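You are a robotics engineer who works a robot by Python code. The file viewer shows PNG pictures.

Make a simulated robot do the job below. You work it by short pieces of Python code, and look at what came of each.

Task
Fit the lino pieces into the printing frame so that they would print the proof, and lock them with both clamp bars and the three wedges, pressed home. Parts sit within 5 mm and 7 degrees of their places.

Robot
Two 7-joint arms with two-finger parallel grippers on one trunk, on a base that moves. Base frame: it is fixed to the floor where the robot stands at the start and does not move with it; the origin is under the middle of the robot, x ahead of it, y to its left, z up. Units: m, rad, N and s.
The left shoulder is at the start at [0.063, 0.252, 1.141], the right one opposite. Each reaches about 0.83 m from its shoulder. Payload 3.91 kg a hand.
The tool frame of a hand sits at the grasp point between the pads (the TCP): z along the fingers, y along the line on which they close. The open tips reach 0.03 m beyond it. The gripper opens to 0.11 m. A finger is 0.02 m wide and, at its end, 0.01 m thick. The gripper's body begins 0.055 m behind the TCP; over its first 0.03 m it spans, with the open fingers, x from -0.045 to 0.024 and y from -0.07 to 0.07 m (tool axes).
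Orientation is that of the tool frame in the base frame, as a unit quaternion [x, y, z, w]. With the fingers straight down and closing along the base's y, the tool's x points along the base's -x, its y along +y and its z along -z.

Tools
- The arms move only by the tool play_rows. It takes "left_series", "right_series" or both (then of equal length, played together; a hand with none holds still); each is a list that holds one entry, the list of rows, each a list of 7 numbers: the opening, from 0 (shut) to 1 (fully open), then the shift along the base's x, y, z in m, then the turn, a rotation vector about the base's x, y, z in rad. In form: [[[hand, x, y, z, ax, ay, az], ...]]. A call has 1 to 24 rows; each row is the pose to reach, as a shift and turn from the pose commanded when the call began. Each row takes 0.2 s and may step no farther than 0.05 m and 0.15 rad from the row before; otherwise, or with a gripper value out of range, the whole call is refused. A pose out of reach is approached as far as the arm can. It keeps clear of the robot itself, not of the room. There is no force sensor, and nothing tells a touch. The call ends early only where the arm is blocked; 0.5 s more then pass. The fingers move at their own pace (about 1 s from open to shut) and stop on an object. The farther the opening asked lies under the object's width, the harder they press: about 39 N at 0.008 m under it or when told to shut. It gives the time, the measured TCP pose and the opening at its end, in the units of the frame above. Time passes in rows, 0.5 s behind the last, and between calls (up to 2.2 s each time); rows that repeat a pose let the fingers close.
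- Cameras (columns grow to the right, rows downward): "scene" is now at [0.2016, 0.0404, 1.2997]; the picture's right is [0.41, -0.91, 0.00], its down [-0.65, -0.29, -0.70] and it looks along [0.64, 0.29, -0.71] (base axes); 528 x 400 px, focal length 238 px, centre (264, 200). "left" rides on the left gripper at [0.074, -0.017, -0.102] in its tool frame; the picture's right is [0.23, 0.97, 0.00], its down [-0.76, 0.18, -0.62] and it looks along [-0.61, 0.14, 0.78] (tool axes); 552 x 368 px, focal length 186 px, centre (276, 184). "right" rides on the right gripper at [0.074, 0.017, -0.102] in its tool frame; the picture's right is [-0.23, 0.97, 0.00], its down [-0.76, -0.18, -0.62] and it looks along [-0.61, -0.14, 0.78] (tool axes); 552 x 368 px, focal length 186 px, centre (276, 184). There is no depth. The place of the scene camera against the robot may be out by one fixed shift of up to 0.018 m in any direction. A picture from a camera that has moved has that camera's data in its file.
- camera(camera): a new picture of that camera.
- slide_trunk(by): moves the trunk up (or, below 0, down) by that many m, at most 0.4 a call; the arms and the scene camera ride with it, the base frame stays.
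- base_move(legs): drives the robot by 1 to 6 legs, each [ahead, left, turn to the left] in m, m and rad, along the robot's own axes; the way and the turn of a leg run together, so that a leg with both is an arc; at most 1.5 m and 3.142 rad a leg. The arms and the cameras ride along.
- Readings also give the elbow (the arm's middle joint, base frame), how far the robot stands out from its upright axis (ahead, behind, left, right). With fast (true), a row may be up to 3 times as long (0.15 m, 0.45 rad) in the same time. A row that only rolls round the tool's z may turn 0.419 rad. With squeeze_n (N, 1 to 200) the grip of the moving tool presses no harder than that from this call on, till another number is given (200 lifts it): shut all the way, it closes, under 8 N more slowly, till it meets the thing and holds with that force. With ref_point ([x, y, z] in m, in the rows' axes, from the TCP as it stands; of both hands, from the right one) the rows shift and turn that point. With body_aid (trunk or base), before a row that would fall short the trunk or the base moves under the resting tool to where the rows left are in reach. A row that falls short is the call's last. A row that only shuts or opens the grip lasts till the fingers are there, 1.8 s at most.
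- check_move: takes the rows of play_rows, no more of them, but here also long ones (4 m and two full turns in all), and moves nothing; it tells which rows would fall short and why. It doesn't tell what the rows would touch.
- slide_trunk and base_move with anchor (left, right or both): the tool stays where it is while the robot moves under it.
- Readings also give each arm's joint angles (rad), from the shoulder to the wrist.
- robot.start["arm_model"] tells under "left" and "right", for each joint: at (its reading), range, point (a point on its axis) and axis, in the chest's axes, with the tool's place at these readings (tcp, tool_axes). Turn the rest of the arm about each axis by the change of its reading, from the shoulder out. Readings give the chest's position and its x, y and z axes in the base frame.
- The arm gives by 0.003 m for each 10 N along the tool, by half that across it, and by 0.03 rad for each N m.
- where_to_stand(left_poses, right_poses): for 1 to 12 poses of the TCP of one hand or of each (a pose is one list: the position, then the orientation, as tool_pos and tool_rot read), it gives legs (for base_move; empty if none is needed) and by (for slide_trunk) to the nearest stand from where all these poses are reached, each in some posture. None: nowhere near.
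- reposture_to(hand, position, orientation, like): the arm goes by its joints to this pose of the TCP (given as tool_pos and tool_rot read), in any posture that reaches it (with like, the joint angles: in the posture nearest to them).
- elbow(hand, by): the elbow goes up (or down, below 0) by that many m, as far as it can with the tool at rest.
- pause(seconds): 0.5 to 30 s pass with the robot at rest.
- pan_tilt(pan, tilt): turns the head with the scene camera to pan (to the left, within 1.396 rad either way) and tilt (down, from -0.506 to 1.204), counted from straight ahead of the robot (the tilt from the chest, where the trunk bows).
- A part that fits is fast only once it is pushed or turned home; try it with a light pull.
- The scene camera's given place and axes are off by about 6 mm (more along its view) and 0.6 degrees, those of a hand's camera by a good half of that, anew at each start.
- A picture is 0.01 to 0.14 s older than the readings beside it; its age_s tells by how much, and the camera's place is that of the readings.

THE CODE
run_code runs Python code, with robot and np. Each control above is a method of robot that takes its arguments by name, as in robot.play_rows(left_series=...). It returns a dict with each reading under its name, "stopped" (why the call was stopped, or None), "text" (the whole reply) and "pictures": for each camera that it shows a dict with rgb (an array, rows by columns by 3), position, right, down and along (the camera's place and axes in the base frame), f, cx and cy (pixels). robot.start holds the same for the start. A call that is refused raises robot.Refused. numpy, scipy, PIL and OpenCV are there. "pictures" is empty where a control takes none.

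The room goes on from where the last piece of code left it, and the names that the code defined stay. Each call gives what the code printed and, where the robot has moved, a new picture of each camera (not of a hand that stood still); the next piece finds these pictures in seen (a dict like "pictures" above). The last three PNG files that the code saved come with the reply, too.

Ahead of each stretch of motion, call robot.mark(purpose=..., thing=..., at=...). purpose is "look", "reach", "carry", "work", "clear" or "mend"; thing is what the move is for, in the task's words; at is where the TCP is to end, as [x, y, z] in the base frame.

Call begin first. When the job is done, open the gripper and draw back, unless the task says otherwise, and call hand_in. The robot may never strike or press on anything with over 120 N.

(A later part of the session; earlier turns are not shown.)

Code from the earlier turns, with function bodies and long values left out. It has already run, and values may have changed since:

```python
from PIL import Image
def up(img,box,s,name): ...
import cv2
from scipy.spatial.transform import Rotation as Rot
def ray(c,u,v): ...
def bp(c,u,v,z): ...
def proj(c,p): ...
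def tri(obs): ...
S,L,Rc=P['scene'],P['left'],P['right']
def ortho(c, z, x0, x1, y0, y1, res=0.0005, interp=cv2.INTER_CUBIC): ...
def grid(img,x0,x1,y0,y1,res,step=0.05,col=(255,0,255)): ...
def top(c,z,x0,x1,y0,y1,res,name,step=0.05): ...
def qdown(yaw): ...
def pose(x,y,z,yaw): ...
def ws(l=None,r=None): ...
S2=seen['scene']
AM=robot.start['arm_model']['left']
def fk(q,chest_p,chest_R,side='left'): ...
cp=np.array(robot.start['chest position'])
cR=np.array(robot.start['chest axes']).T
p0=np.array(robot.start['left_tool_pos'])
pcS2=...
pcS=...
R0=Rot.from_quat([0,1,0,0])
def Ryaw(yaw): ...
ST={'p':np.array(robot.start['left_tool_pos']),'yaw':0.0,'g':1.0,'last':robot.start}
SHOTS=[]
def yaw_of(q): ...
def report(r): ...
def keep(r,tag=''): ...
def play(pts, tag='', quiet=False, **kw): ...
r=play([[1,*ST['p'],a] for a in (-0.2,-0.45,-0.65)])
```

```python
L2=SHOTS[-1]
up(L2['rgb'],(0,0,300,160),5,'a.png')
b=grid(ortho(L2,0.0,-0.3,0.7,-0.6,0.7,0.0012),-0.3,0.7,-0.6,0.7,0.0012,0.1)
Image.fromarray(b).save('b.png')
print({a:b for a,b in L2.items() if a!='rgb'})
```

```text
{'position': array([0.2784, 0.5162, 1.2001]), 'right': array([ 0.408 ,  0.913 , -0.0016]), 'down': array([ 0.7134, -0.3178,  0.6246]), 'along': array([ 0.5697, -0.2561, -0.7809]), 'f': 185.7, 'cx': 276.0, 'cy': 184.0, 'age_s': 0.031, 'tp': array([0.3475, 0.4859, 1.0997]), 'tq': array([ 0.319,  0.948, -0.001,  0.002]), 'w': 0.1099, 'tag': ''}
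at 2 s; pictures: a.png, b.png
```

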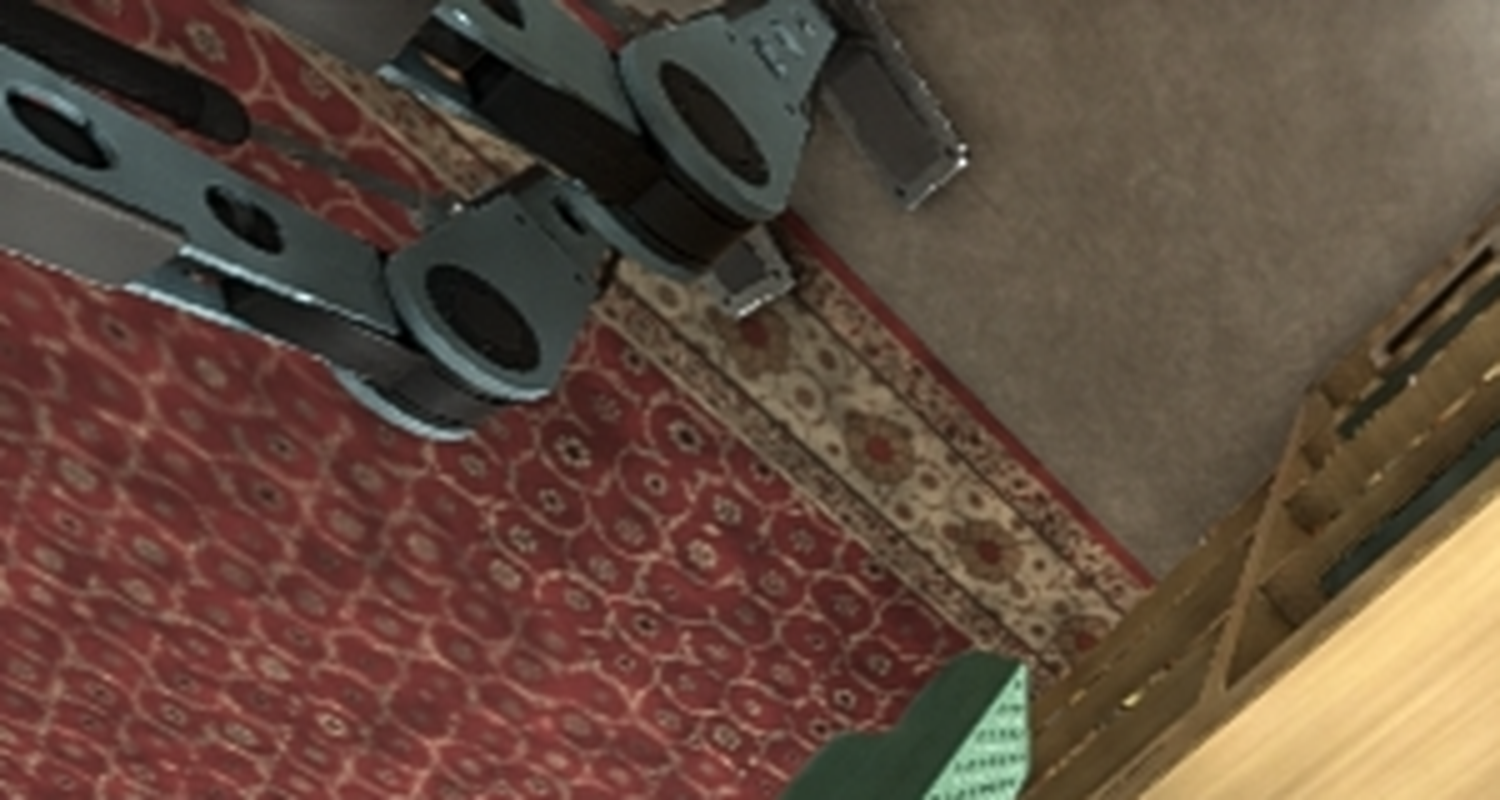

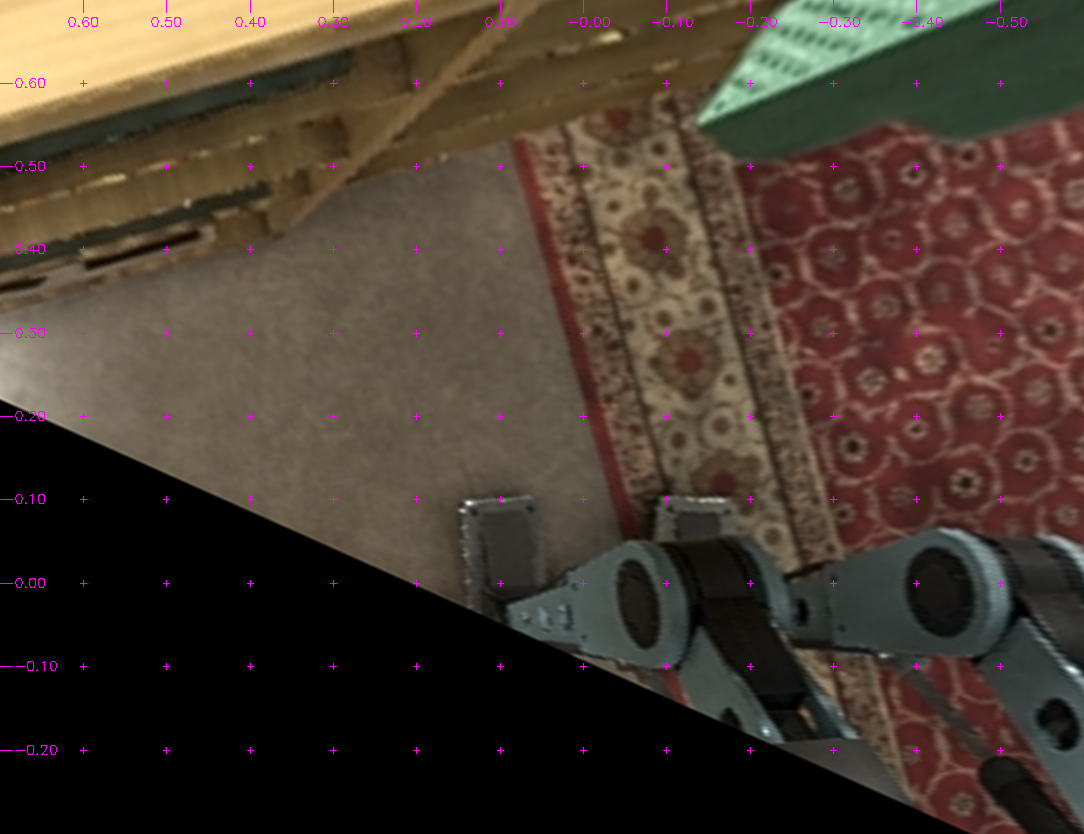

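```python
from scipy.optimize import least_squares
RNG=np.array(AM['range'])
def ik(p,yaw,cp,cR,q0,ez=None):
    Rt=Ryaw(yaw).as_matrix()
    def f(q):
        pp,T,J=fk(q,cp,cR)
        e=list((pp-p)*10)+list(Rot.from_matrix(T@Rt.T).as_rotvec())
        if ez is not None: e.append((J[3][2]-ez)*0.3)
        return e
    s=least_squares(f,np.clip(q0,RNG[:,0]+1e-3,RNG[:,1]-1e-3),bounds=(RNG[:,0],RNG[:,1]))
    pp,T,J=fk(s.x,cp,cR)
    return s.x,np.linalg.norm(pp-p),J
tg={'p8':(.532,.693),'p1':(.688,.695),'LB':(.78,.636),'W':(.825,.457),'p15':(.55,.33),'p14':(.545,.395),'fl':(.78,.15),'fr':(.828,-.01),'rw':(.785,-.065),'nl':(.645,.11),'nr':(.68,-.03)}
for (bx,by,h) in [(0.25,0,0),(0.26,0.0,-0.26),(0.25,-0.03,-0.15)]:
    Rz=Rot.from_euler('z',h).as_matrix()
    cpp=np.array([bx,by,0])+Rz@cp; cRR=Rz@cR
    print('stand',bx,by,h)
    for k,(x,y) in tg.items():
        q,e,J=ik(np.array([x,y,0.93]),0.28,cpp,cRR,np.array([1.8,0.8,1.0,1.5,1.6,-1.5,0.3]),ez=1.16)
        print(k,np.round(q,2),round(e,4),np.round(J[3],2),round(np.linalg.norm(J[5]-J[1]),3))
```

```text
stand 0.25 0 0
p8 [-1.15  1.28  1.54  1.59  1.58 -1.5   0.  ] 0.0 [0.25 0.58 1.14] 0.492
p1 [ 2.41  1.36 -2.15  1.08  1.74 -1.42 -0.04] 0.0 [0.41 0.57 1.16] 0.58
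LB [ 2.21  1.09 -2.    0.88  1.81 -1.42  0.04] 0.0 [0.49 0.53 1.16] 0.604
W [ 2.17  0.97 -1.86  1.27  1.7  -1.43  0.56] 0.0 [0.52 0.51 1.16] 0.551
p15 [-0.52  1.69  0.87  2.51  1.54 -1.45  1.32] 0.0014 [0.38 0.58 1.16] 0.256
p14 [-1.15  1.45  1.53  2.46  1.51 -1.51  1.05] 0.0 [0.3  0.59 1.14] 0.273
fl [ 2.12  0.56 -1.75  1.65  1.63 -1.43  1.36] 0.0 [0.61 0.4  1.16] 0.478
fr [ 2.11  0.04 -1.78  1.09  1.74 -1.42  1.31] 0.0 [0.65 0.24 1.16] 0.578
rw [ 2.11 -0.05 -1.76  1.16  1.72 -1.43  1.47] 0.0 [0.64 0.21 1.16] 0.569
nl [ 2.12  0.59 -1.73  2.14  1.57 -1.44  1.82] 0.0 [0.61 0.41 1.16] 0.361
nr [ 2.1   0.15 -1.71  1.72  1.62 -1.44  1.84] 0.0 [0.65 0.27 1.16] 0.463
stand 0.26 0.0 -0.26
p8 [-1.15  0.85  1.51  1.61  1.6  -1.48 -0.15] 0.0 [0.27 0.54 1.15] 0.488
p1 [-1.15  1.29  1.53  1.24  1.61 -1.5  -0.07] 0.0 [0.41 0.56 1.14] 0.557
LB [-1.15  1.52  1.54  1.17  1.6  -1.51  0.08] 0.0 [0.49 0.55 1.14] 0.568
W [ 2.72  1.46 -2.39  1.57  1.64 -1.43  0.62] 0.0 [0.53 0.53 1.16] 0.495
p15 [-1.15  1.17  1.48  2.51  1.73 -1.54  1.07] 0.0136 [0.37 0.56 1.14] 0.256
p14 [-1.15  0.91  1.5   2.51  1.6  -1.51  0.82] 0.0053 [0.28 0.55 1.15] 0.256
fl [ 2.16  0.99 -1.79  1.98  1.59 -1.44  1.52] 0.0 [0.65 0.43 1.16] 0.402
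fr [ 2.11  0.49 -1.75  1.54  1.65 -1.43  1.58] 0.0 [0.72 0.28 1.16] 0.502
rw [ 2.11  0.37 -1.74  1.57  1.64 -1.43  1.73] 0.0 [0.72 0.23 1.16] 0.495
nl [ 2.15  0.94 -1.78  2.41  1.53 -1.44  2.  ] 0.0 [0.66 0.42 1.16] 0.285
nr [ 2.11  0.49 -1.72  2.02  1.58 -1.44  2.07] 0.0 [0.72 0.27 1.16] 0.391
stand 0.25 -0.03 -0.15
p8 [-1.15  1.08  1.52  1.47  1.6  -1.49 -0.17] 0.0 [0.27 0.53 1.14] 0.516
p1 [-1.15  1.55  1.54  1.    1.61 -1.51 -0.16] 0.0 [0.42 0.54 1.14] 0.591
LB [ 2.38  1.32 -2.18  0.88  1.81 -1.42 -0.06] 0.0 [0.5  0.51 1.16] 0.605
W [ 2.28  1.26 -1.97  1.36  1.68 -1.43  0.51] 0.0 [0.52 0.5  1.16] 0.535
p15 [-1.15  1.29  1.52  2.51  1.59 -1.52  1.09] 0.0049 [0.34 0.54 1.14] 0.256
p14 [-1.15  1.09  1.52  2.47  1.51 -1.5   0.85] 0.0 [0.27 0.53 1.14] 0.269
fl [ 2.14  0.88 -1.78  1.85  1.61 -1.44  1.39] 0.0 [0.62 0.41 1.16] 0.434
fr [ 2.11  0.38 -1.75  1.41  1.67 -1.43  1.45] 0.0 [0.68 0.26 1.16] 0.526
rw [ 2.11  0.28 -1.74  1.47  1.66 -1.43  1.61] 0.0 [0.68 0.22 1.16] 0.515
nl [ 2.14  0.9  -1.77  2.32  1.55 -1.44  1.85] 0.0 [0.61 0.41 1.16] 0.312
nr [ 2.11  0.44 -1.72  1.95  1.59 -1.44  1.94] 0.0 [0.68 0.28 1.16] 0.408
at 2 s; pictures: none, as the robot has not moved
```

```python
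robot.mark(purpose="reach",thing="lino pieces and printing frame",at=[0.60,0.486,1.17])
r=robot.slide_trunk(by=0.07); print(r['text'])
r=robot.pan_tilt(pan=0.45,tilt=0.88)
S3=robot.camera(camera='scene')['pictures']['scene']
```

```text
time: 3.7
left_tool_pos: [0.3492, 0.4871, 1.1688]
left_tool_rot: [0.318, 0.948, -0.001, -0.001]
left_grip_width: 0.1099
left_joint angles: [0.403, 1.841, 0.122, 1.922, 1.909, -1.693, -0.274]
left_elbow: [0.0561, 0.5702, 1.3113]
right_tool_pos: [0.4274, -0.3439, 1.2646]
right_tool_rot: [0.0, 1.0, 0.0, -0.002]
right_grip_width: 0.1102
right_joint angles: [-0.07, 2.354, 0.599, 1.707, 2.299, -1.559, 0.513]
right_elbow: [0.1475, -0.4765, 1.4362]
trunk travel left (down, up): [-0.474, 0.041]
robot x, y, heading: [-0.001, 0.0017, 0.004]
stands out: [0.478, 0.28, 0.644, 0.556]
chest position: [0.0182, 0.0003, 1.2235]
chest axes: [[0.9567, 0.0, -0.2911], [0.0, 1.0, -0.0001], [0.2911, 0.0001, 0.9567]]
head pan, tilt: [0.148, 1.15]
at 5 s; pictures: scene, right, left
```

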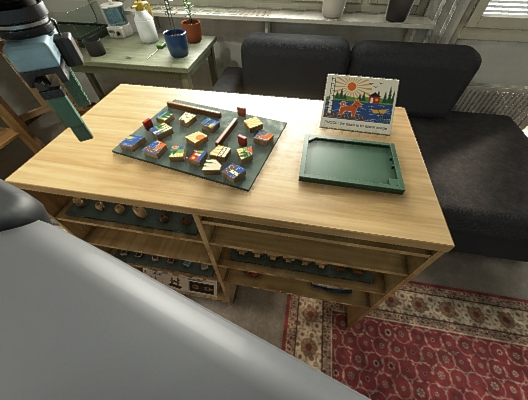

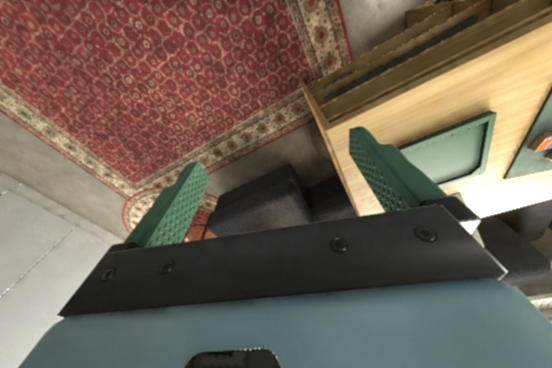

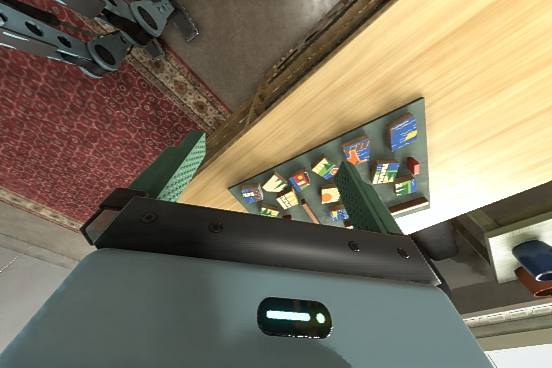

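```python
L3=dict(seen['left']); R3=dict(seen['right'])
r=robot.base_move(legs=[[0.275,0.0,0.0]]); print(r['text'])
ST['p']=np.array(r['left_tool_pos']); ST['yaw']=yaw_of(r['left_tool_rot'])
c=keep(r,'afterdrive')
```

```text
time: 7.2
left_tool_pos: [0.6258, 0.4873, 1.1694]
left_tool_rot: [0.318, 0.948, -0.002, 0.0]
left_grip_width: 0.1099
left_joint angles: [0.403, 1.841, 0.124, 1.922, 1.909, -1.693, -0.274]
left_elbow: [0.3296, 0.572, 1.3116]
right_tool_pos: [0.7014, -0.3448, 1.2656]
right_tool_rot: [0.001, 1.0, 0.001, 0.0]
right_grip_width: 0.1102
right_joint angles: [-0.066, 2.353, 0.599, 1.709, 2.297, -1.56, 0.513]
right_elbow: [0.4234, -0.4754, 1.4372]
trunk travel left (down, up): [-0.472, 0.043]
robot x, y, heading: [0.2773, -0.0024, 0.003]
stands out: [0.477, 0.28, 0.644, 0.557]
chest position: [0.2934, -0.0003, 1.2236]
chest axes: [[0.9567, 0.0, -0.291], [0.0, 1.0, 0.0], [0.291, 0.0, 0.9567]]
head pan, tilt: [0.45, 0.881]
at 7 s; pictures: scene, right, left
```

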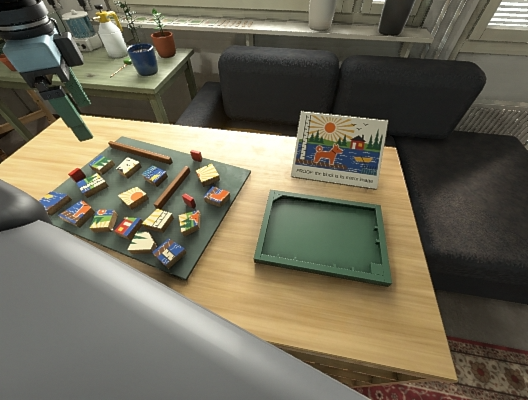

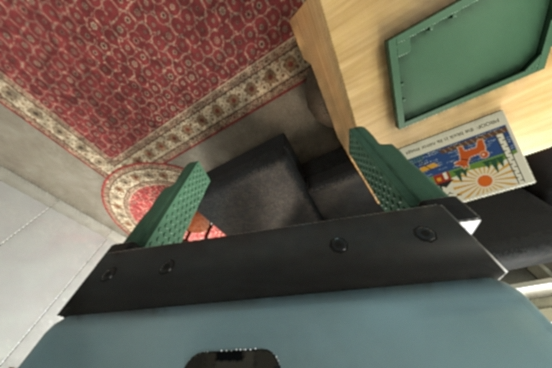

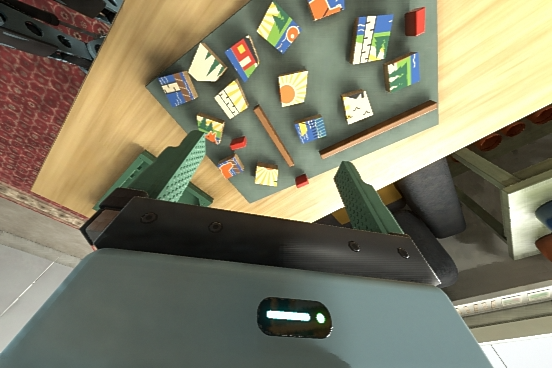

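```python
L4=SHOTS[-1]; S4=dict(seen['scene']); R4=dict(seen['right'])
top(L4,0.91,0.48,0.86,0.26,0.78,0.0004,'a.png')
up(S4['rgb'],(245,100,405,295),6,'b.png')
up(R4['rgb'],(370,0,552,210),5,'c.png')
```

```text
at 7 s; pictures: a.png, b.png, c.png
```

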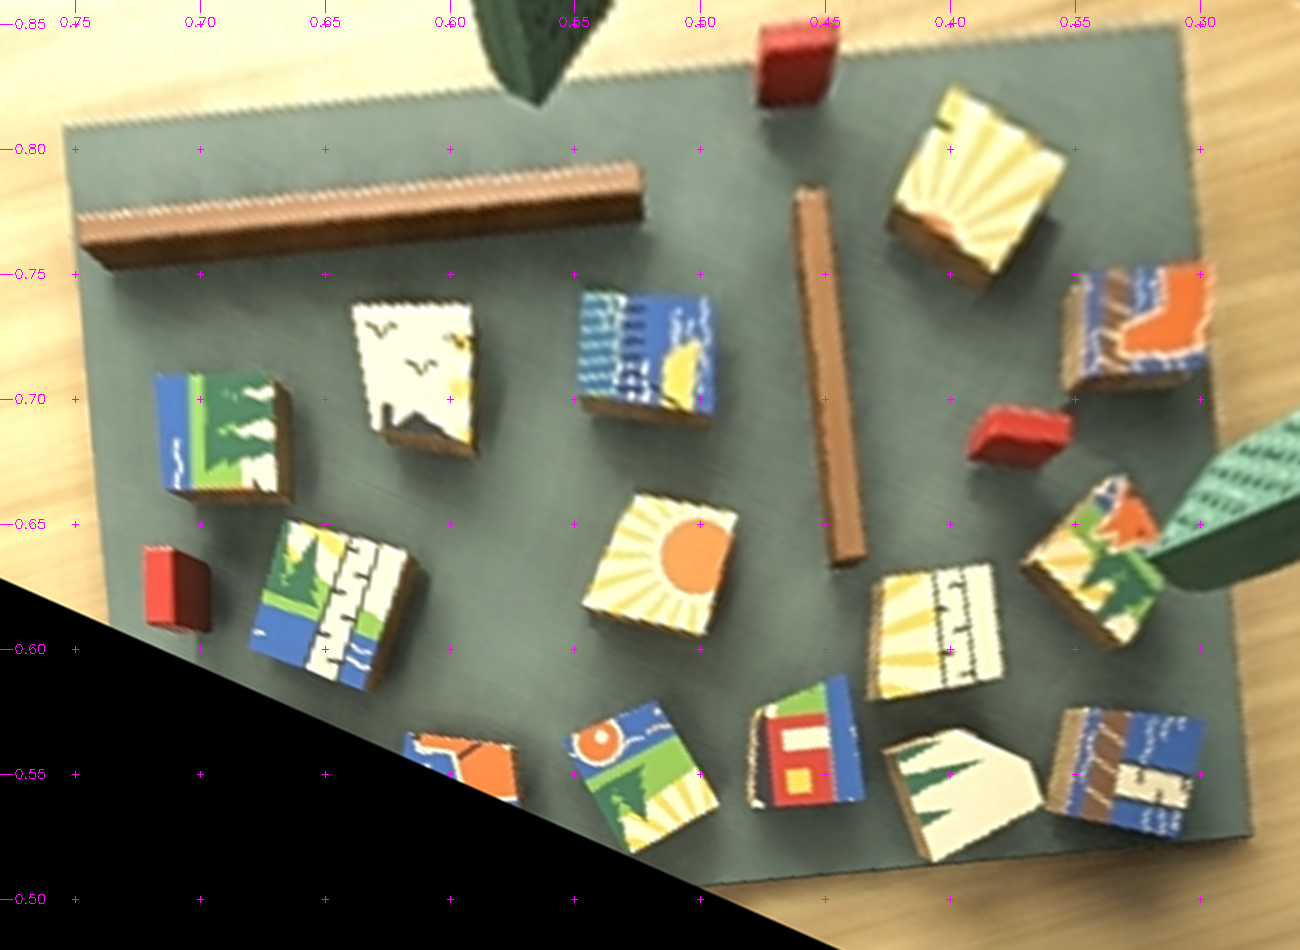

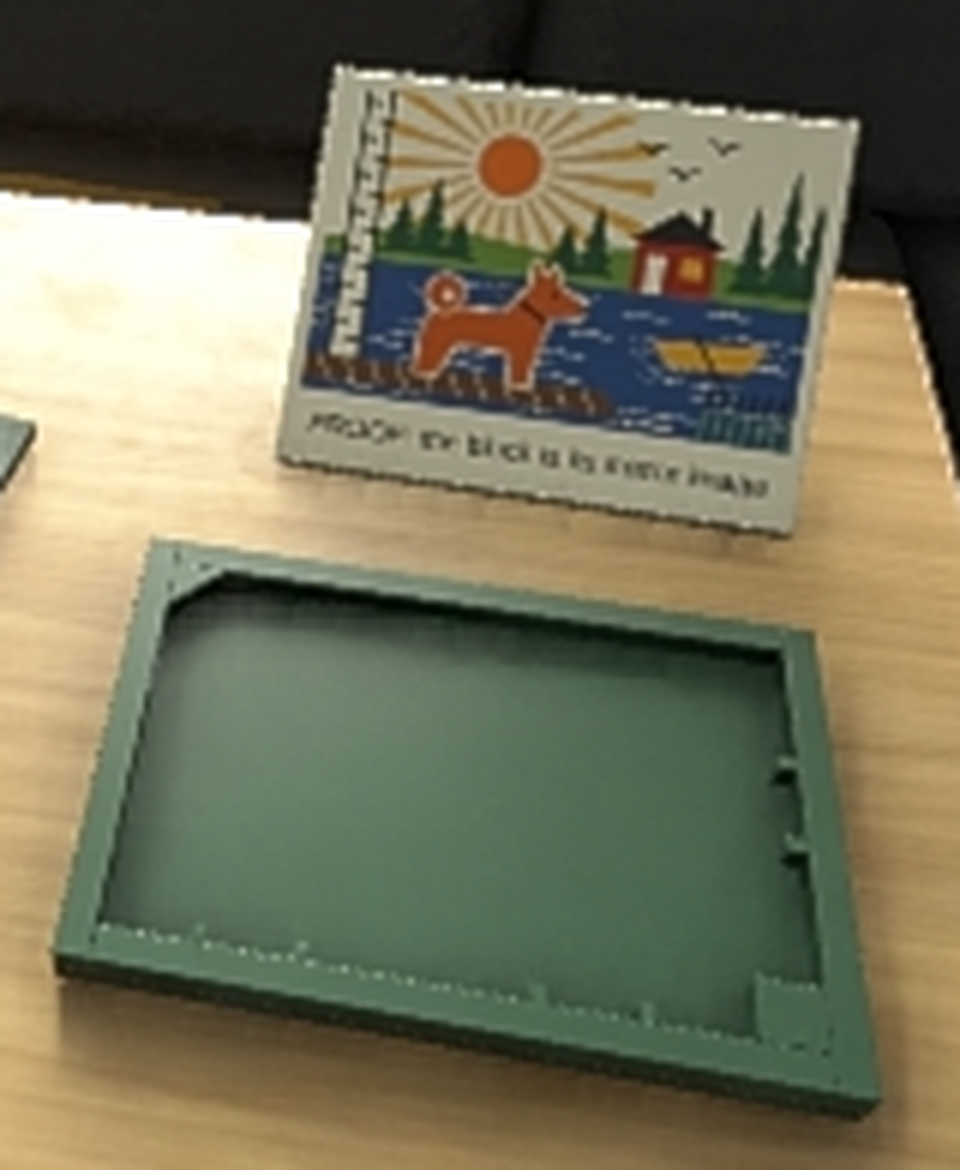

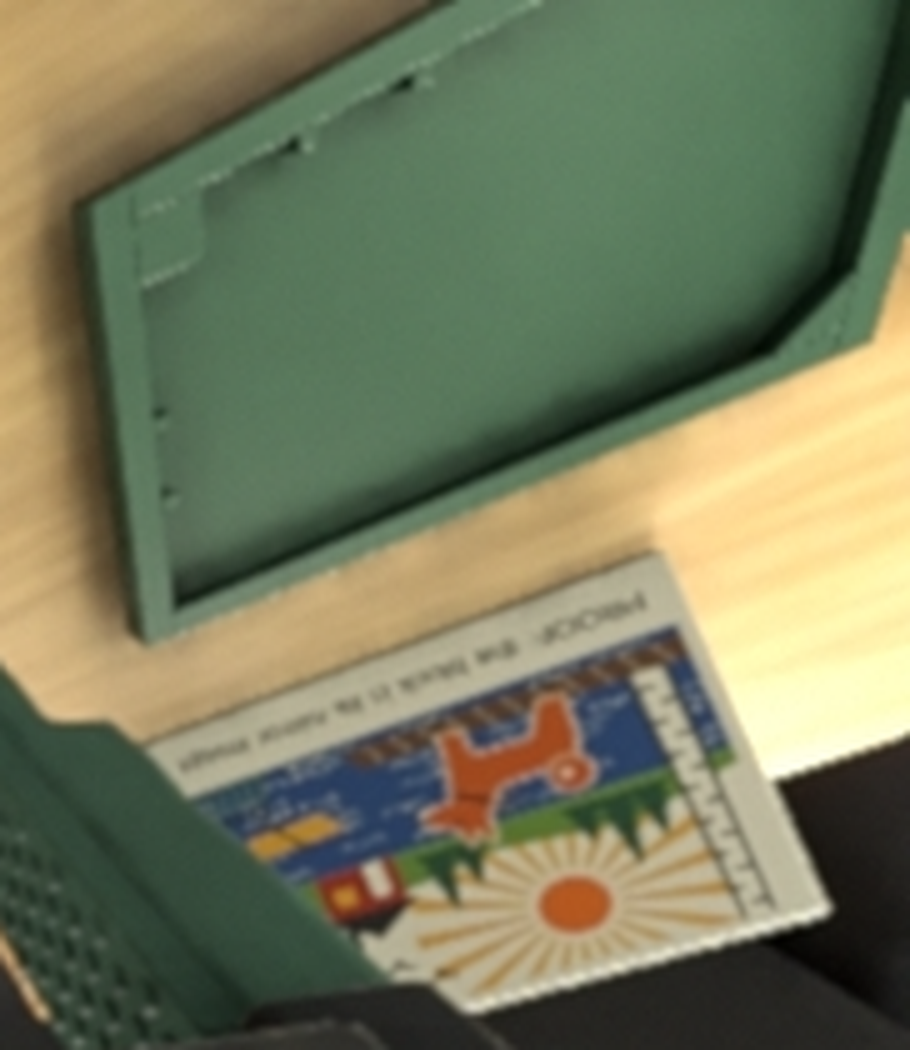

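```python
a=grid(ortho(L2,0.91,0.48,0.74,0.54,0.78,0.0004),0.48,0.74,0.54,0.78,0.0004)
b=grid(ortho(L3,0.91,0.48,0.74,0.54,0.78,0.0004),0.48,0.74,0.54,0.78,0.0004)
Image.fromarray(np.hstack([a,b])).save('a.png')
for c in SHOTS:
    M=Rot.from_quat(c['tq']).as_matrix()
    print(np.round(M.T@(c['position']-c['tp']),4),np.round(M.T@c['right'],4),np.round(M.T@c['down'],4),np.round(M.T@c['along'],4))
up(L4['rgb'],(120,110,240,220),9,'b.png')
up(L4['rgb'],(310,140,430,250),9,'c.png')
```

```text
[ 0.0729 -0.0177 -0.1007] [ 0.2269  0.9739 -0.    ] [-0.7632  0.1777 -0.6213] [-0.6052  0.1409  0.7835]
[ 0.0742 -0.0191 -0.1008] [ 0.2287  0.9735 -0.0022] [-0.7621  0.1776 -0.6226] [-0.6058  0.144   0.7824]
at 7 s; pictures: a.png, b.png, c.png
```

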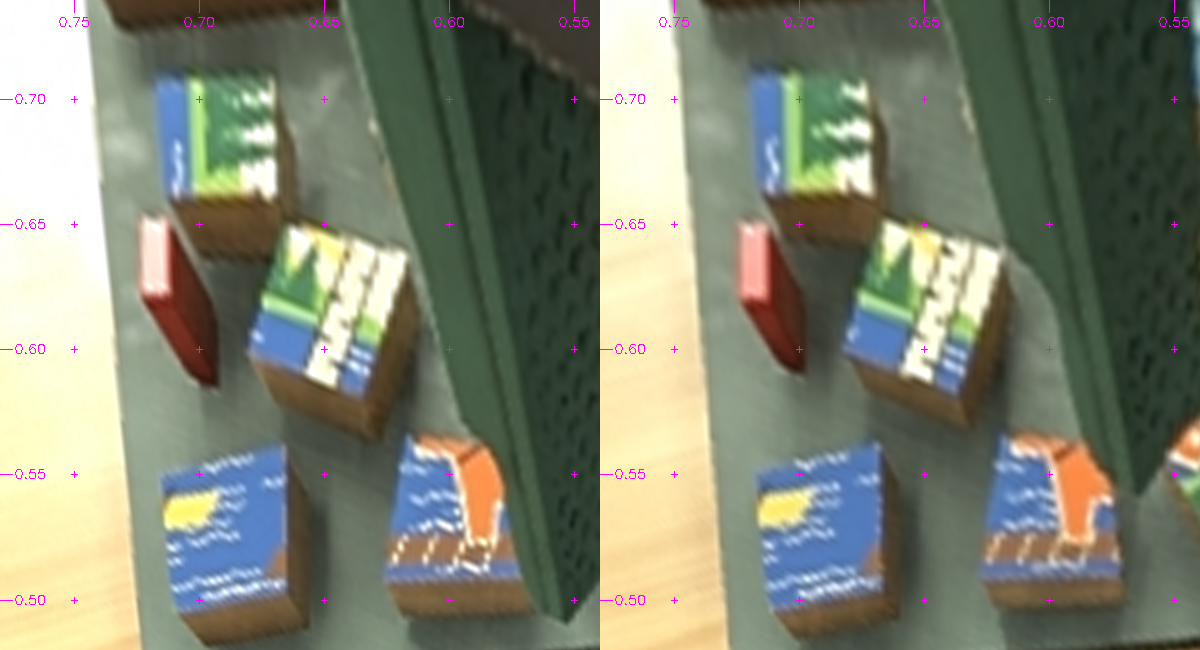

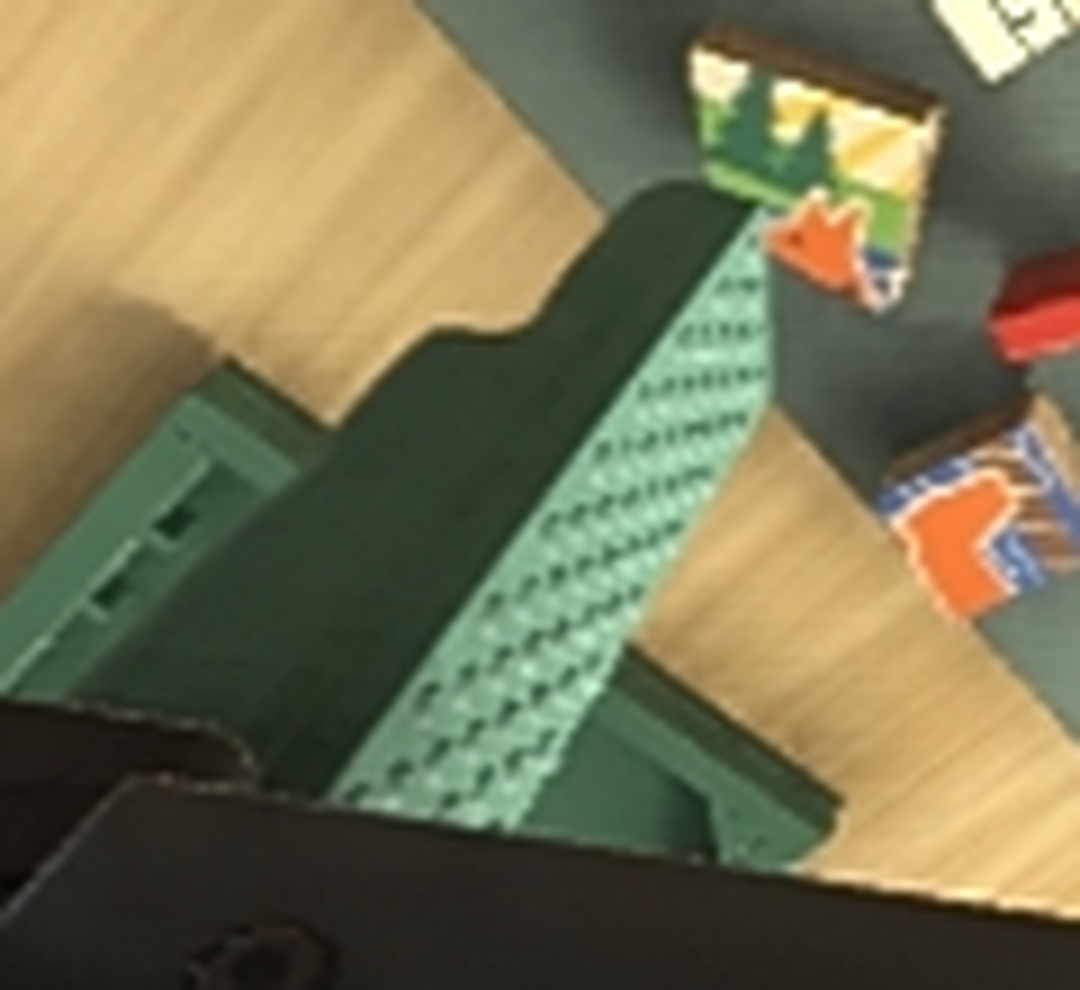

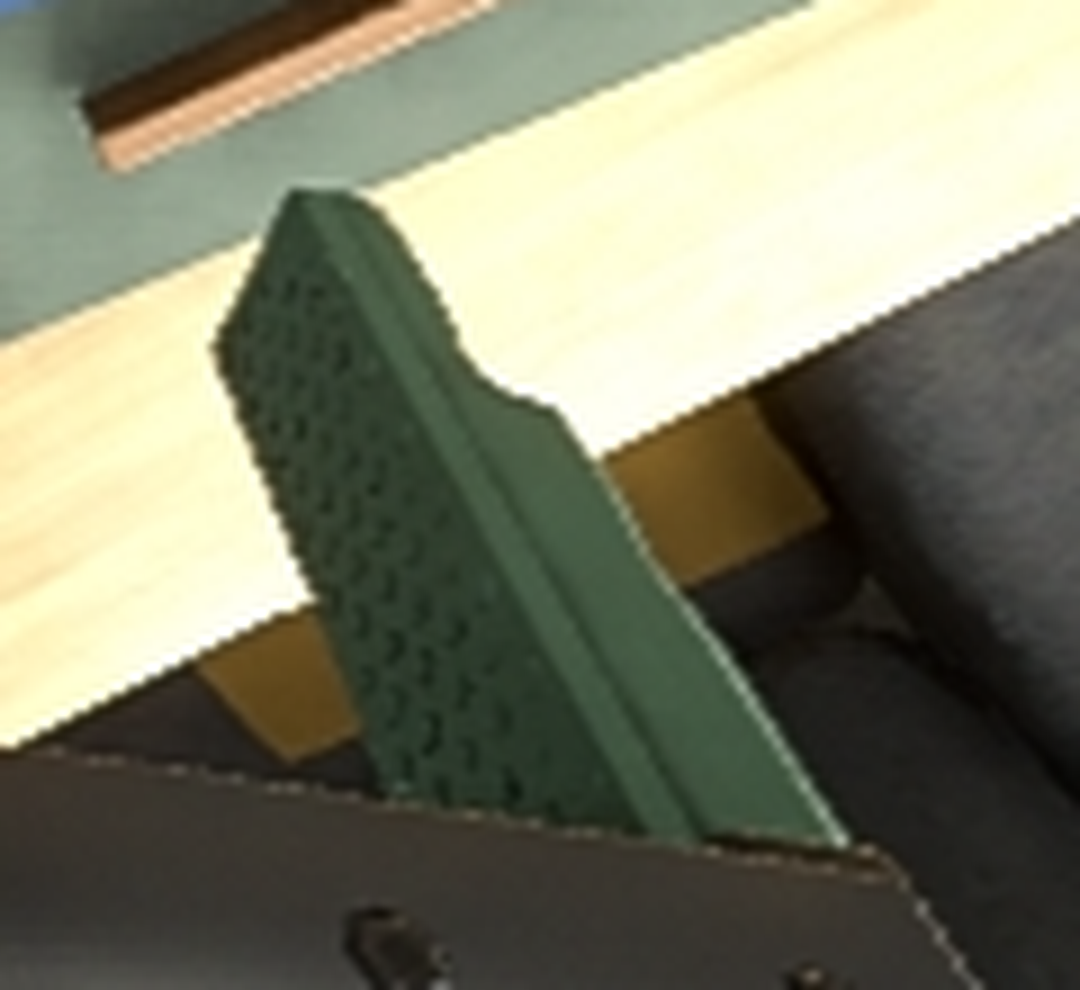

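```python
# nominal mount from the start
M=Rot.from_quat(robot.start['left_tool_rot']).as_matrix()
print(np.round(M.T@(L['position']-np.array(robot.start['left_tool_pos'])),4))
axs=np.array([[0.2284,0.9736,0],[-0.7620,0.1788,-0.6224],[-0.6060,0.1422,0.7827]])
U_,_,V_=np.linalg.svd(axs); AX=U_@V_
CP0=np.array([0.074,-0.018,-0.101])
def camtool(cp_,AX_): return dict(position=cp_,right=AX_[0],down=AX_[1],along=AX_[2],f=185.7,cx=276.,cy=184.)
tips=np.array([[.01,-.055,.03],[-.01,-.055,.03],[.01,.055,.03],[-.01,.055,.03]])
obs=np.array([[204.7,132.8],[205.9,154.2],[342.6,161.1],[333.7,178.3]])
print(proj(camtool(CP0,AX),tips)-obs)
s=least_squares(lambda d:(proj(camtool(CP0+d,AX),tips)-obs).ravel(),np.zeros(3));print(s.x,s.fun)
for o in obs: print(bp(camtool(CP0,AX),*o,0.03))
```

```text
[ 0.0734 -0.0199 -0.1002]
[[ 2.17979672 -2.55584676]
 [ 0.90786222 -0.45937951]
 [ 2.50694686 -1.23927759]
 [ 1.11539488  0.62285346]]
[ 0.00144408  0.00112227 -0.00046249] [ 0.7966321  -1.30486762 -0.36246821  0.52038829  0.29045365 -0.32524889
 -0.8709349   1.3451368 ]
[ 0.00761775 -0.05656313  0.03      ]
[-0.01059209 -0.05570538  0.03      ]
[0.00844555 0.05353133 0.03      ]
[-0.00958787  0.05375654  0.03      ]
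at 7 s; pictures: none, as the robot has not moved
```

```python
from scipy.ndimage import map_coordinates
def o2w(px,x1=0.86,y1=0.78,res=0.0004): return np.array([[x1-r*res,y1-c*res] for c,r in px])
# order TL,TR,BR,BL (piece 14: TLa,TLb,TR,BR,BL)
init={14:[(962,728),(1030,762),(1044,802),(932,862),(893,752)],
2:[(352,303),(473,304),(472,443),(372,428)],
4:[(1066,157),(992,273),(893,205),(955,86)],
6:[(705,635),(583,603),(637,493),(737,513)],
12:[(884,575),(991,564),(1003,677),(876,699)],
1:[(274,374),(277,491),(166,488),(157,374)],
11:[(757,807),(755,710),(846,675),(864,800)],
13:[(1122,645),(1028,562),(1122,475),(1180,565)],
10:[(719,804),(632,853),(565,742),(658,702)],
5:[(288,520),(408,550),(365,690),(250,650)],
3:[(714,297),(715,414),(579,395),(582,292)],
7:[(1213,260),(1204,365),(1085,378),(1084,272)],
15:[(1205,717),(1178,838),(1064,815),(1092,708)]}
PW={k:o2w(v) for k,v in init.items()}
PW[8]=o2w([(160,475),(285,444),(287,592),(177,612)],0.74)
PW[9]=o2w([(408,436),(516,445),(522,583),(385,578)],0.74)
def samp(c,P3):
    uv=proj(c,P3); img=c.get('f32')
    if img is None: img=c['f32']=c['rgb'].astype(np.float32)
    sh=uv.shape[:-1]; uv=uv.reshape(-1,2)
    out=np.stack([map_coordinates(img[...,k],[uv[:,1]-0.5,uv[:,0]-0.5],order=1,mode='nearest') for k in range(3)],-1)
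    return out.reshape(*sh,3)
def fit_edge(c,a,b,z,rng=0.0016,t0=0.1,t1=0.9,pol=None):
    # a->b clockwise seen from above; outward normal = left of travel
    d=(b-a); Ln=np.linalg.norm(d); d=d/Ln; n=np.array([-d[1],d[0]])
    m=(a+b)/2
    px=np.linalg.norm(proj(c,[*(m+n*0.001),z])-proj(c,[*m,z]))/0.001
    e=proj(c,[*(m+d*0.001),z])-proj(c,[*m,z]); e/=np.linalg.norm(e)
    w=proj(c,[*(m+n*0.001),z])-proj(c,[*m,z]); px=abs(w[0]*e[1]-w[1]*e[0])/0.001
    dl=0.7/px; st=0.00005
    ts=np.linspace(t0,t1,48); offs=np.arange(-rng*1.6,rng*1.6+st/2,st)
    XY=a[None,None]+(ts*Ln)[:,None,None]*d+offs[None,:,None]*n
    f=lambda XY:samp(c,np.concatenate([XY,np.full(XY.shape[:-1]+(1,),z)],-1))
    D=f(XY-n*dl)-f(XY+n*dl)
    G=np.linalg.norm(D,axis=-1)
    if pol is not None: G=G*(np.sign(D.sum(-1))*pol>0)
    G=G**0.8
    k0=len(offs)//2; kr=int(rng/st); best=(-1,0,0)
    ks=np.arange(-kr,kr+1); s=(ts-t0)/(t1-t0)
    idx=np.rint(k0+ks[:,None,None]*(1-s)+ks[None,:,None]*s).astype(int)
    sc=G[np.arange(len(ts))[None,None,:],idx].mean(-1)
    i,j=np.unravel_index(sc.argmax(),sc.shape)
    return a+t0*Ln*d+ks[i]*st*n, a+t1*Ln*d+ks[j]*st*n, sc.max()
def isect(l1,l2):
    p,q=l1[:2];r,s=l2[:2]; A=np.array([q-p,r-s]).T; t=np.linalg.solve(A,r-p); return p+t[0]*(q-p)
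def fit_poly(c,V,z,rng=0.0016,skip=(),it=2):
    V=np.array(V);n=len(V)
    for _ in range(it):
        ls=[(V[i],V[(i+1)%n],0) if i in skip else fit_edge(c,V[i],V[(i+1)%n],z,rng) for i in range(n)]
        V=np.array([isect(ls[i-1],ls[i]) for i in range(n)]); rng=rng*0.5
    return V
def show(c,z,x0,x1,y0,y1,res,polys=(),name='a.png',step=0.05,pts=(),col=(255,0,255)):
    img=grid(ortho(c,z,x0,x1,y0,y1,res),x0,x1,y0,y1,res,step)
    for V in polys:
        V=np.array(V); cl=col
        if V.shape[1]==3:
            uv=proj(c,V); V=np.array([bp(c,u,v,z)[:2] for u,v in uv]); cl=(0,255,255)
        q=np.stack([(y1-V[:,1])/res-0.5,(x1-V[:,0])/res-0.5],-1)
        cv2.polylines(img,[np.rint(q*16).astype(np.int32)],True,cl,1,cv2.LINE_AA,4)
    if name: Image.fromarray(img).save(name)
    return img
ZT=0.91
for k in PW:
    if k not in(8,9): PW[k]=fit_poly(L4,PW[k],ZT,skip=(2,) if k==13 else ())
PW[8]=fit_poly(L2,PW[8],ZT); PW[9]=fit_poly(L,PW[9],ZT,rng=0.003)
show(L4,ZT,0.48,0.86,0.26,0.78,0.0004,PW.values())
show(L,ZT,0.48,0.6,0.3,0.75,0.0004,PW.values(),'b.png')
for k in [14,2,4,6,12,1,11,13,10,5,3,8,9,7,15]:
    V=PW[k]; print(k,np.round(np.linalg.norm(np.roll(V,-1,0)-V,axis=1)*1000,1))
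```

```text
14 [31.5 18.1 49.6 49.2 26.9]
2 [47.7 54.3 39.9 47.1]
4 [51.5 50.9 50.9 54.6]
6 [50.3 49.5 42.1 50.1]
12 [42.4 45.3 51.  49.2]
1 [45.9 45.2 46.1 47.4]
11 [39.  38.6 51.6 44.9]
13 [54.3 48.9 39.7 39.9]
10 [37.8 53.2 38.1 49.1]
5 [50.7 58.8 49.  53.1]
3 [45.9 55.3 40.6 50.5]
8 [51.6 56.6 46.7 53.3]
9 [42.4 53.1 56.3 57.6]
7 [41.7 47.6 41.7 46.2]
15 [49.3 44.4 43.6 49. ]
at 7 s; pictures: a.png, b.png
```

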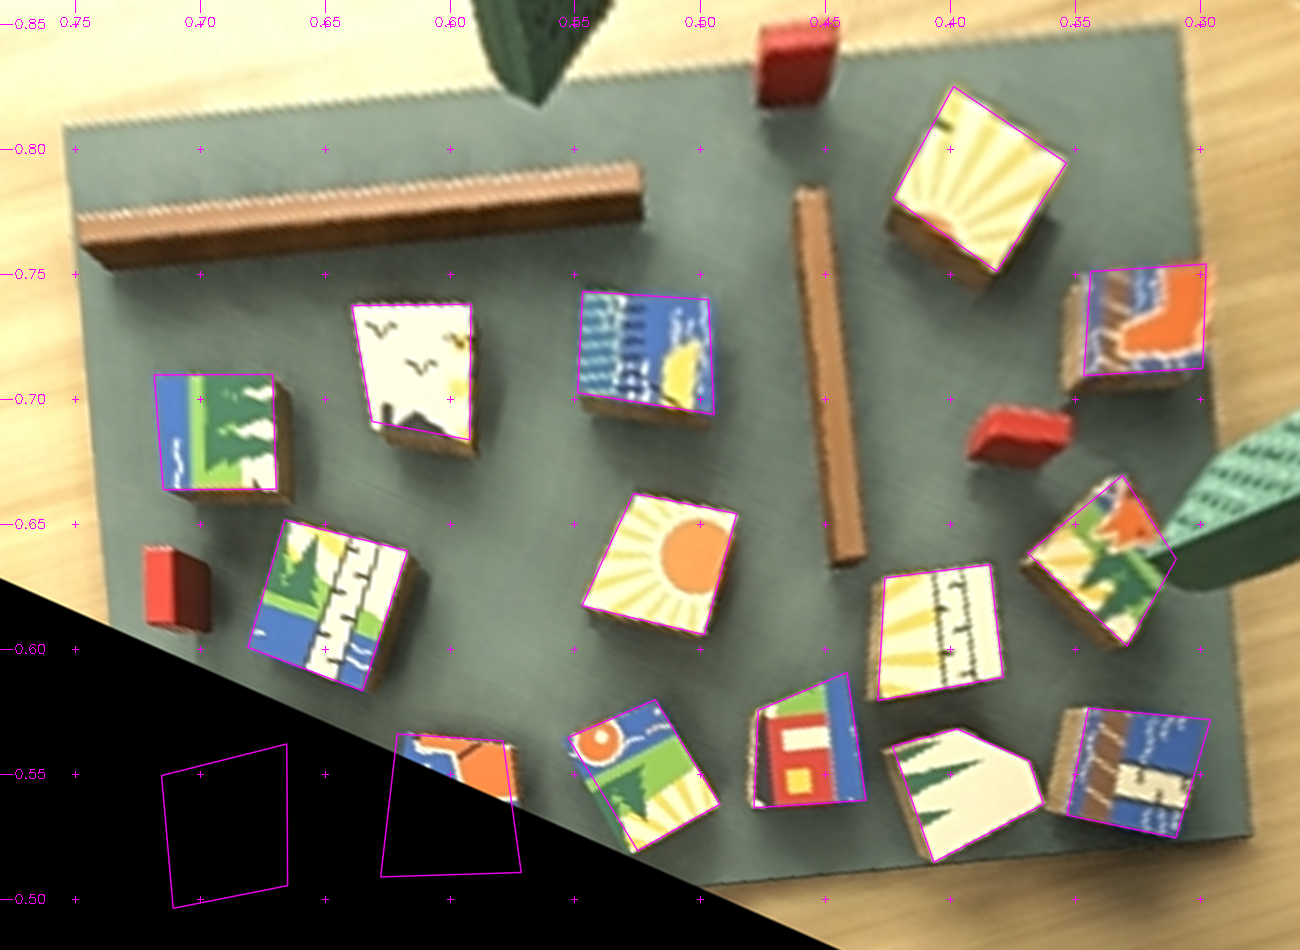

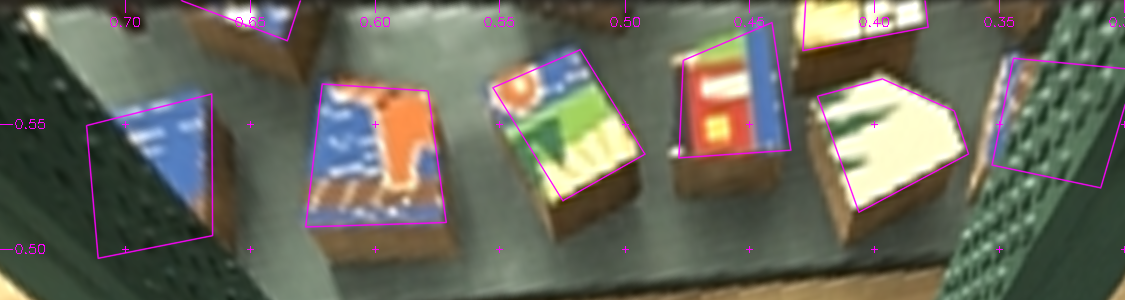

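```python
GRID=[[14,2,4,6,12],[1,11,13,10,5],[3,8,9,7,15]]
RC={k:(r,c) for r,row in enumerate(GRID) for c,k in enumerate(row)}
ORDER=[k for row in GRID for k in row]
# block coords: X up (far), Y left, origin at far-left corner; same handedness as base
def rot2(t): return np.array([[np.cos(t),-np.sin(t)],[np.sin(t),np.cos(t)]])
def rigid(A,B,w=None):
    w=np.ones(len(A)) if w is None else np.array(w,float)
    a=(A*w[:,None]).sum(0)/w.sum(); b=(B*w[:,None]).sum(0)/w.sum()
    H=((A-a)*w[:,None]).T@(B-b); t=np.arctan2(H[0,1]-H[1,0],H[0,0]+H[1,1])
    return t,b-rot2(t)@a
def lattice(x):
    W,H=x[0],x[1]; N=np.zeros((4,6,2)); i=4
    for r in range(4):
        for c in range(6):
            if r in(0,3): X=0 if r==0 else -H
            else: X=x[i]; i+=1
            if c in(0,5): Y=0 if c==0 else -W
            else: Y=x[i]; i+=1
            N[r,c]=X,Y
    return N
def cell(x,k):
    N=lattice(x); r,c=RC[k]
    V=[N[r,c],N[r,c+1],N[r+1,c+1],N[r+1,c]]
    if k==14: V=[np.array([-x[2],0]),np.array([0,-x[3]])]+V[1:]
    return np.array(V)
x0=[0.23,0.147,0.022,0.022]
for r in range(4):
    for c in range(6):
        if r not in(0,3): x0.append(-r*0.049)
        if c not in(0,5): x0.append(-c*0.046)
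x0=np.array(x0)
WT={k:np.ones(len(PW[k])) for k in PW}; WT[10]=np.array([1,.1,.1,1]); WT[13]=np.array([1,1,.3,.1]); WT[11]=np.array([.4,.4,1,1]); WT[8]*=.5; WT[9]*=.5
def res(x):
    e=[]
    for k in ORDER:
        C=cell(x,k); t,o=rigid(C,PW[k],WT[k]); e+=list((((rot2(t)@C.T).T+o-PW[k])*WT[k][:,None]).ravel())
    return np.array(e)*1000
s=least_squares(res,x0,loss='soft_l1',f_scale=0.5); LX=s.x
print(np.round(LX[:4]*1000,1),np.sqrt(np.mean(s.fun**2))); print(np.round(lattice(LX)[...,0]*1000,1)); print(np.round(lattice(LX)[...,1]*1000,1))
CELL={k:cell(LX,k) for k in ORDER}
POSE={k:rigid(CELL[k],PW[k],WT[k]) for k in ORDER}
def assemble(src,res=0.00025):
    H=int(0.16/res);W=int(0.24/res); out=np.zeros((H,W,3),np.uint8)
    X,Y=np.meshgrid(0.005-(np.arange(H)+.5)*res,0.005-(np.arange(W)+.5)*res,indexing='ij')
    for k in ORDER:
        m=np.zeros((H,W),np.uint8); V=CELL[k]
        cv2.fillPoly(m,[np.rint(np.stack([(0.005-V[:,1])/res,(0.005-V[:,0])/res],-1)).astype(np.int32)],1)
        t,o=POSE[k]; XY=np.stack([X,Y],-1)[m>0]@rot2(t).T+o
        out[m>0]=samp(src(k),np.c_[XY,np.full(len(XY),ZT)])
    return out
BLOCK=assemble(lambda k:L2 if k==8 else L if k==9 else L4)
src=np.float32([[245+352/6,100+88/6],[245+838/6,100+138/6],[245+788/6,100+452/6],[245+302/6,100+382/6]])-0.5
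Hm=cv2.getPerspectiveTransform(src,np.float32([[940,20],[20,20],[20,610],[940,610]]))
pr=cv2.warpPerspective(S4['rgb'],Hm,(960,640),flags=cv2.INTER_CUBIC)
Image.fromarray(np.vstack([BLOCK,pr])).save('a.png')
for k in ORDER:
    V=CELL[k] if k!=14 else CELL[k][[1,2,3,4,0]]
    if k==14: dirs=[V[1]-V[0],V[2]-V[1],V[3]-V[2],V[4]-V[3]]
    else: dirs=list(np.roll(V,-1,0)-V)
    an=np.array([np.degrees(np.arctan2(d[1],d[0])) for d in dirs])-np.array([-90,180,90,0]); an=(an+180)%360-180
    print(k,'edge tilts T,R,B,L',np.round(an,1),'T-B %.1f L-R %.1f'%(an[0]-an[2],an[3]-an[1]),'pose deg %.1f'%np.degrees(POSE[k][0]),np.round(PW[k].mean(0),3))
```

```text
[230.3 148.1  23.4  21.1] 0.4028561151087339
[[   0.     0.     0.     0.     0.     0. ]
 [ -50.1  -48.2  -54.8  -50.4  -48.3  -45. ]
 [ -97.6  -93.6  -91.5  -99.9 -100.7 -103.7]
 [-148.1 -148.1 -148.1 -148.1 -148.1 -148.1]]
[[   0.   -39.2  -87.  -138.6 -188.5 -230.3]
 [   0.   -46.9  -85.8 -137.5 -179.5 -230.3]
 [   0.   -46.1  -97.6 -139.6 -181.2 -230.3]
 [   0.   -40.3  -87.3 -144.4 -186.4 -230.3]]
14 edge tilts T,R,B,L [0.  9.1 2.4 0. ] T-B -2.4 L-R -9.1 pose deg -72.3 [0.548 0.391]
2 edge tilts T,R,B,L [ 0.  -1.2 -9.6  9.1] T-B 9.6 L-R 10.3 pose deg 0.4 [0.713 0.614]
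4 edge tilts T,R,B,L [ 0.  -1.2  4.9 -1.2] T-B -4.9 L-R -0.1 pose deg -123.2 [0.788 0.389]
6 edge tilts T,R,B,L [  0.  -10.5   2.9  -1.2] T-B -2.9 L-R 9.4 pose deg 166.2 [0.635 0.514]
12 edge tilts T,R,B,L [  0.    0.    3.7 -10.5] T-B -3.7 L-R -10.5 pose deg 7.0 [0.608 0.404]
1 edge tilts T,R,B,L [ 2.4 -1.   4.9  0. ] T-B -2.5 L-R 1.0 pose deg -89.8 [0.687 0.693]
11 edge tilts T,R,B,L [-9.6 17.8  2.3 -1. ] T-B -12.0 L-R -18.8 pose deg 95.9 [0.561 0.457]
13 edge tilts T,R,B,L [  4.9   2.3 -11.3  17.8] T-B 16.2 L-R 15.4 pose deg 131.3 [0.637 0.335]
10 edge tilts T,R,B,L [ 2.9  1.8 -1.   2.3] T-B 3.9 L-R 0.5 pose deg -151.2 [0.551 0.522]
5 edge tilts T,R,B,L [ 3.7  0.  -3.5  1.8] T-B 7.2 L-R 1.8 pose deg -17.7 [0.619 0.65 ]
3 edge tilts T,R,B,L [ 4.9 -6.1  0.   0. ] T-B 4.9 L-R 6.1 pose deg -93.0 [0.72  0.522]
8 edge tilts T,R,B,L [  2.3 -10.3   0.   -6.1] T-B 2.3 L-R 4.2 pose deg 11.2 [0.529 0.689]
9 edge tilts T,R,B,L [-11.3   5.7   0.  -10.3] T-B -11.3 L-R -16.0 pose deg 3.6 [0.538 0.6  ]
7 edge tilts T,R,B,L [-1.   6.3  0.   5.7] T-B -1.0 L-R -0.6 pose deg -92.4 [0.732 0.322]
15 edge tilts T,R,B,L [-3.5  0.   0.   6.3] T-B -3.5 L-R 6.3 pose deg -101.9 [0.552 0.326]
at 7 s; pictures: a.png
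```

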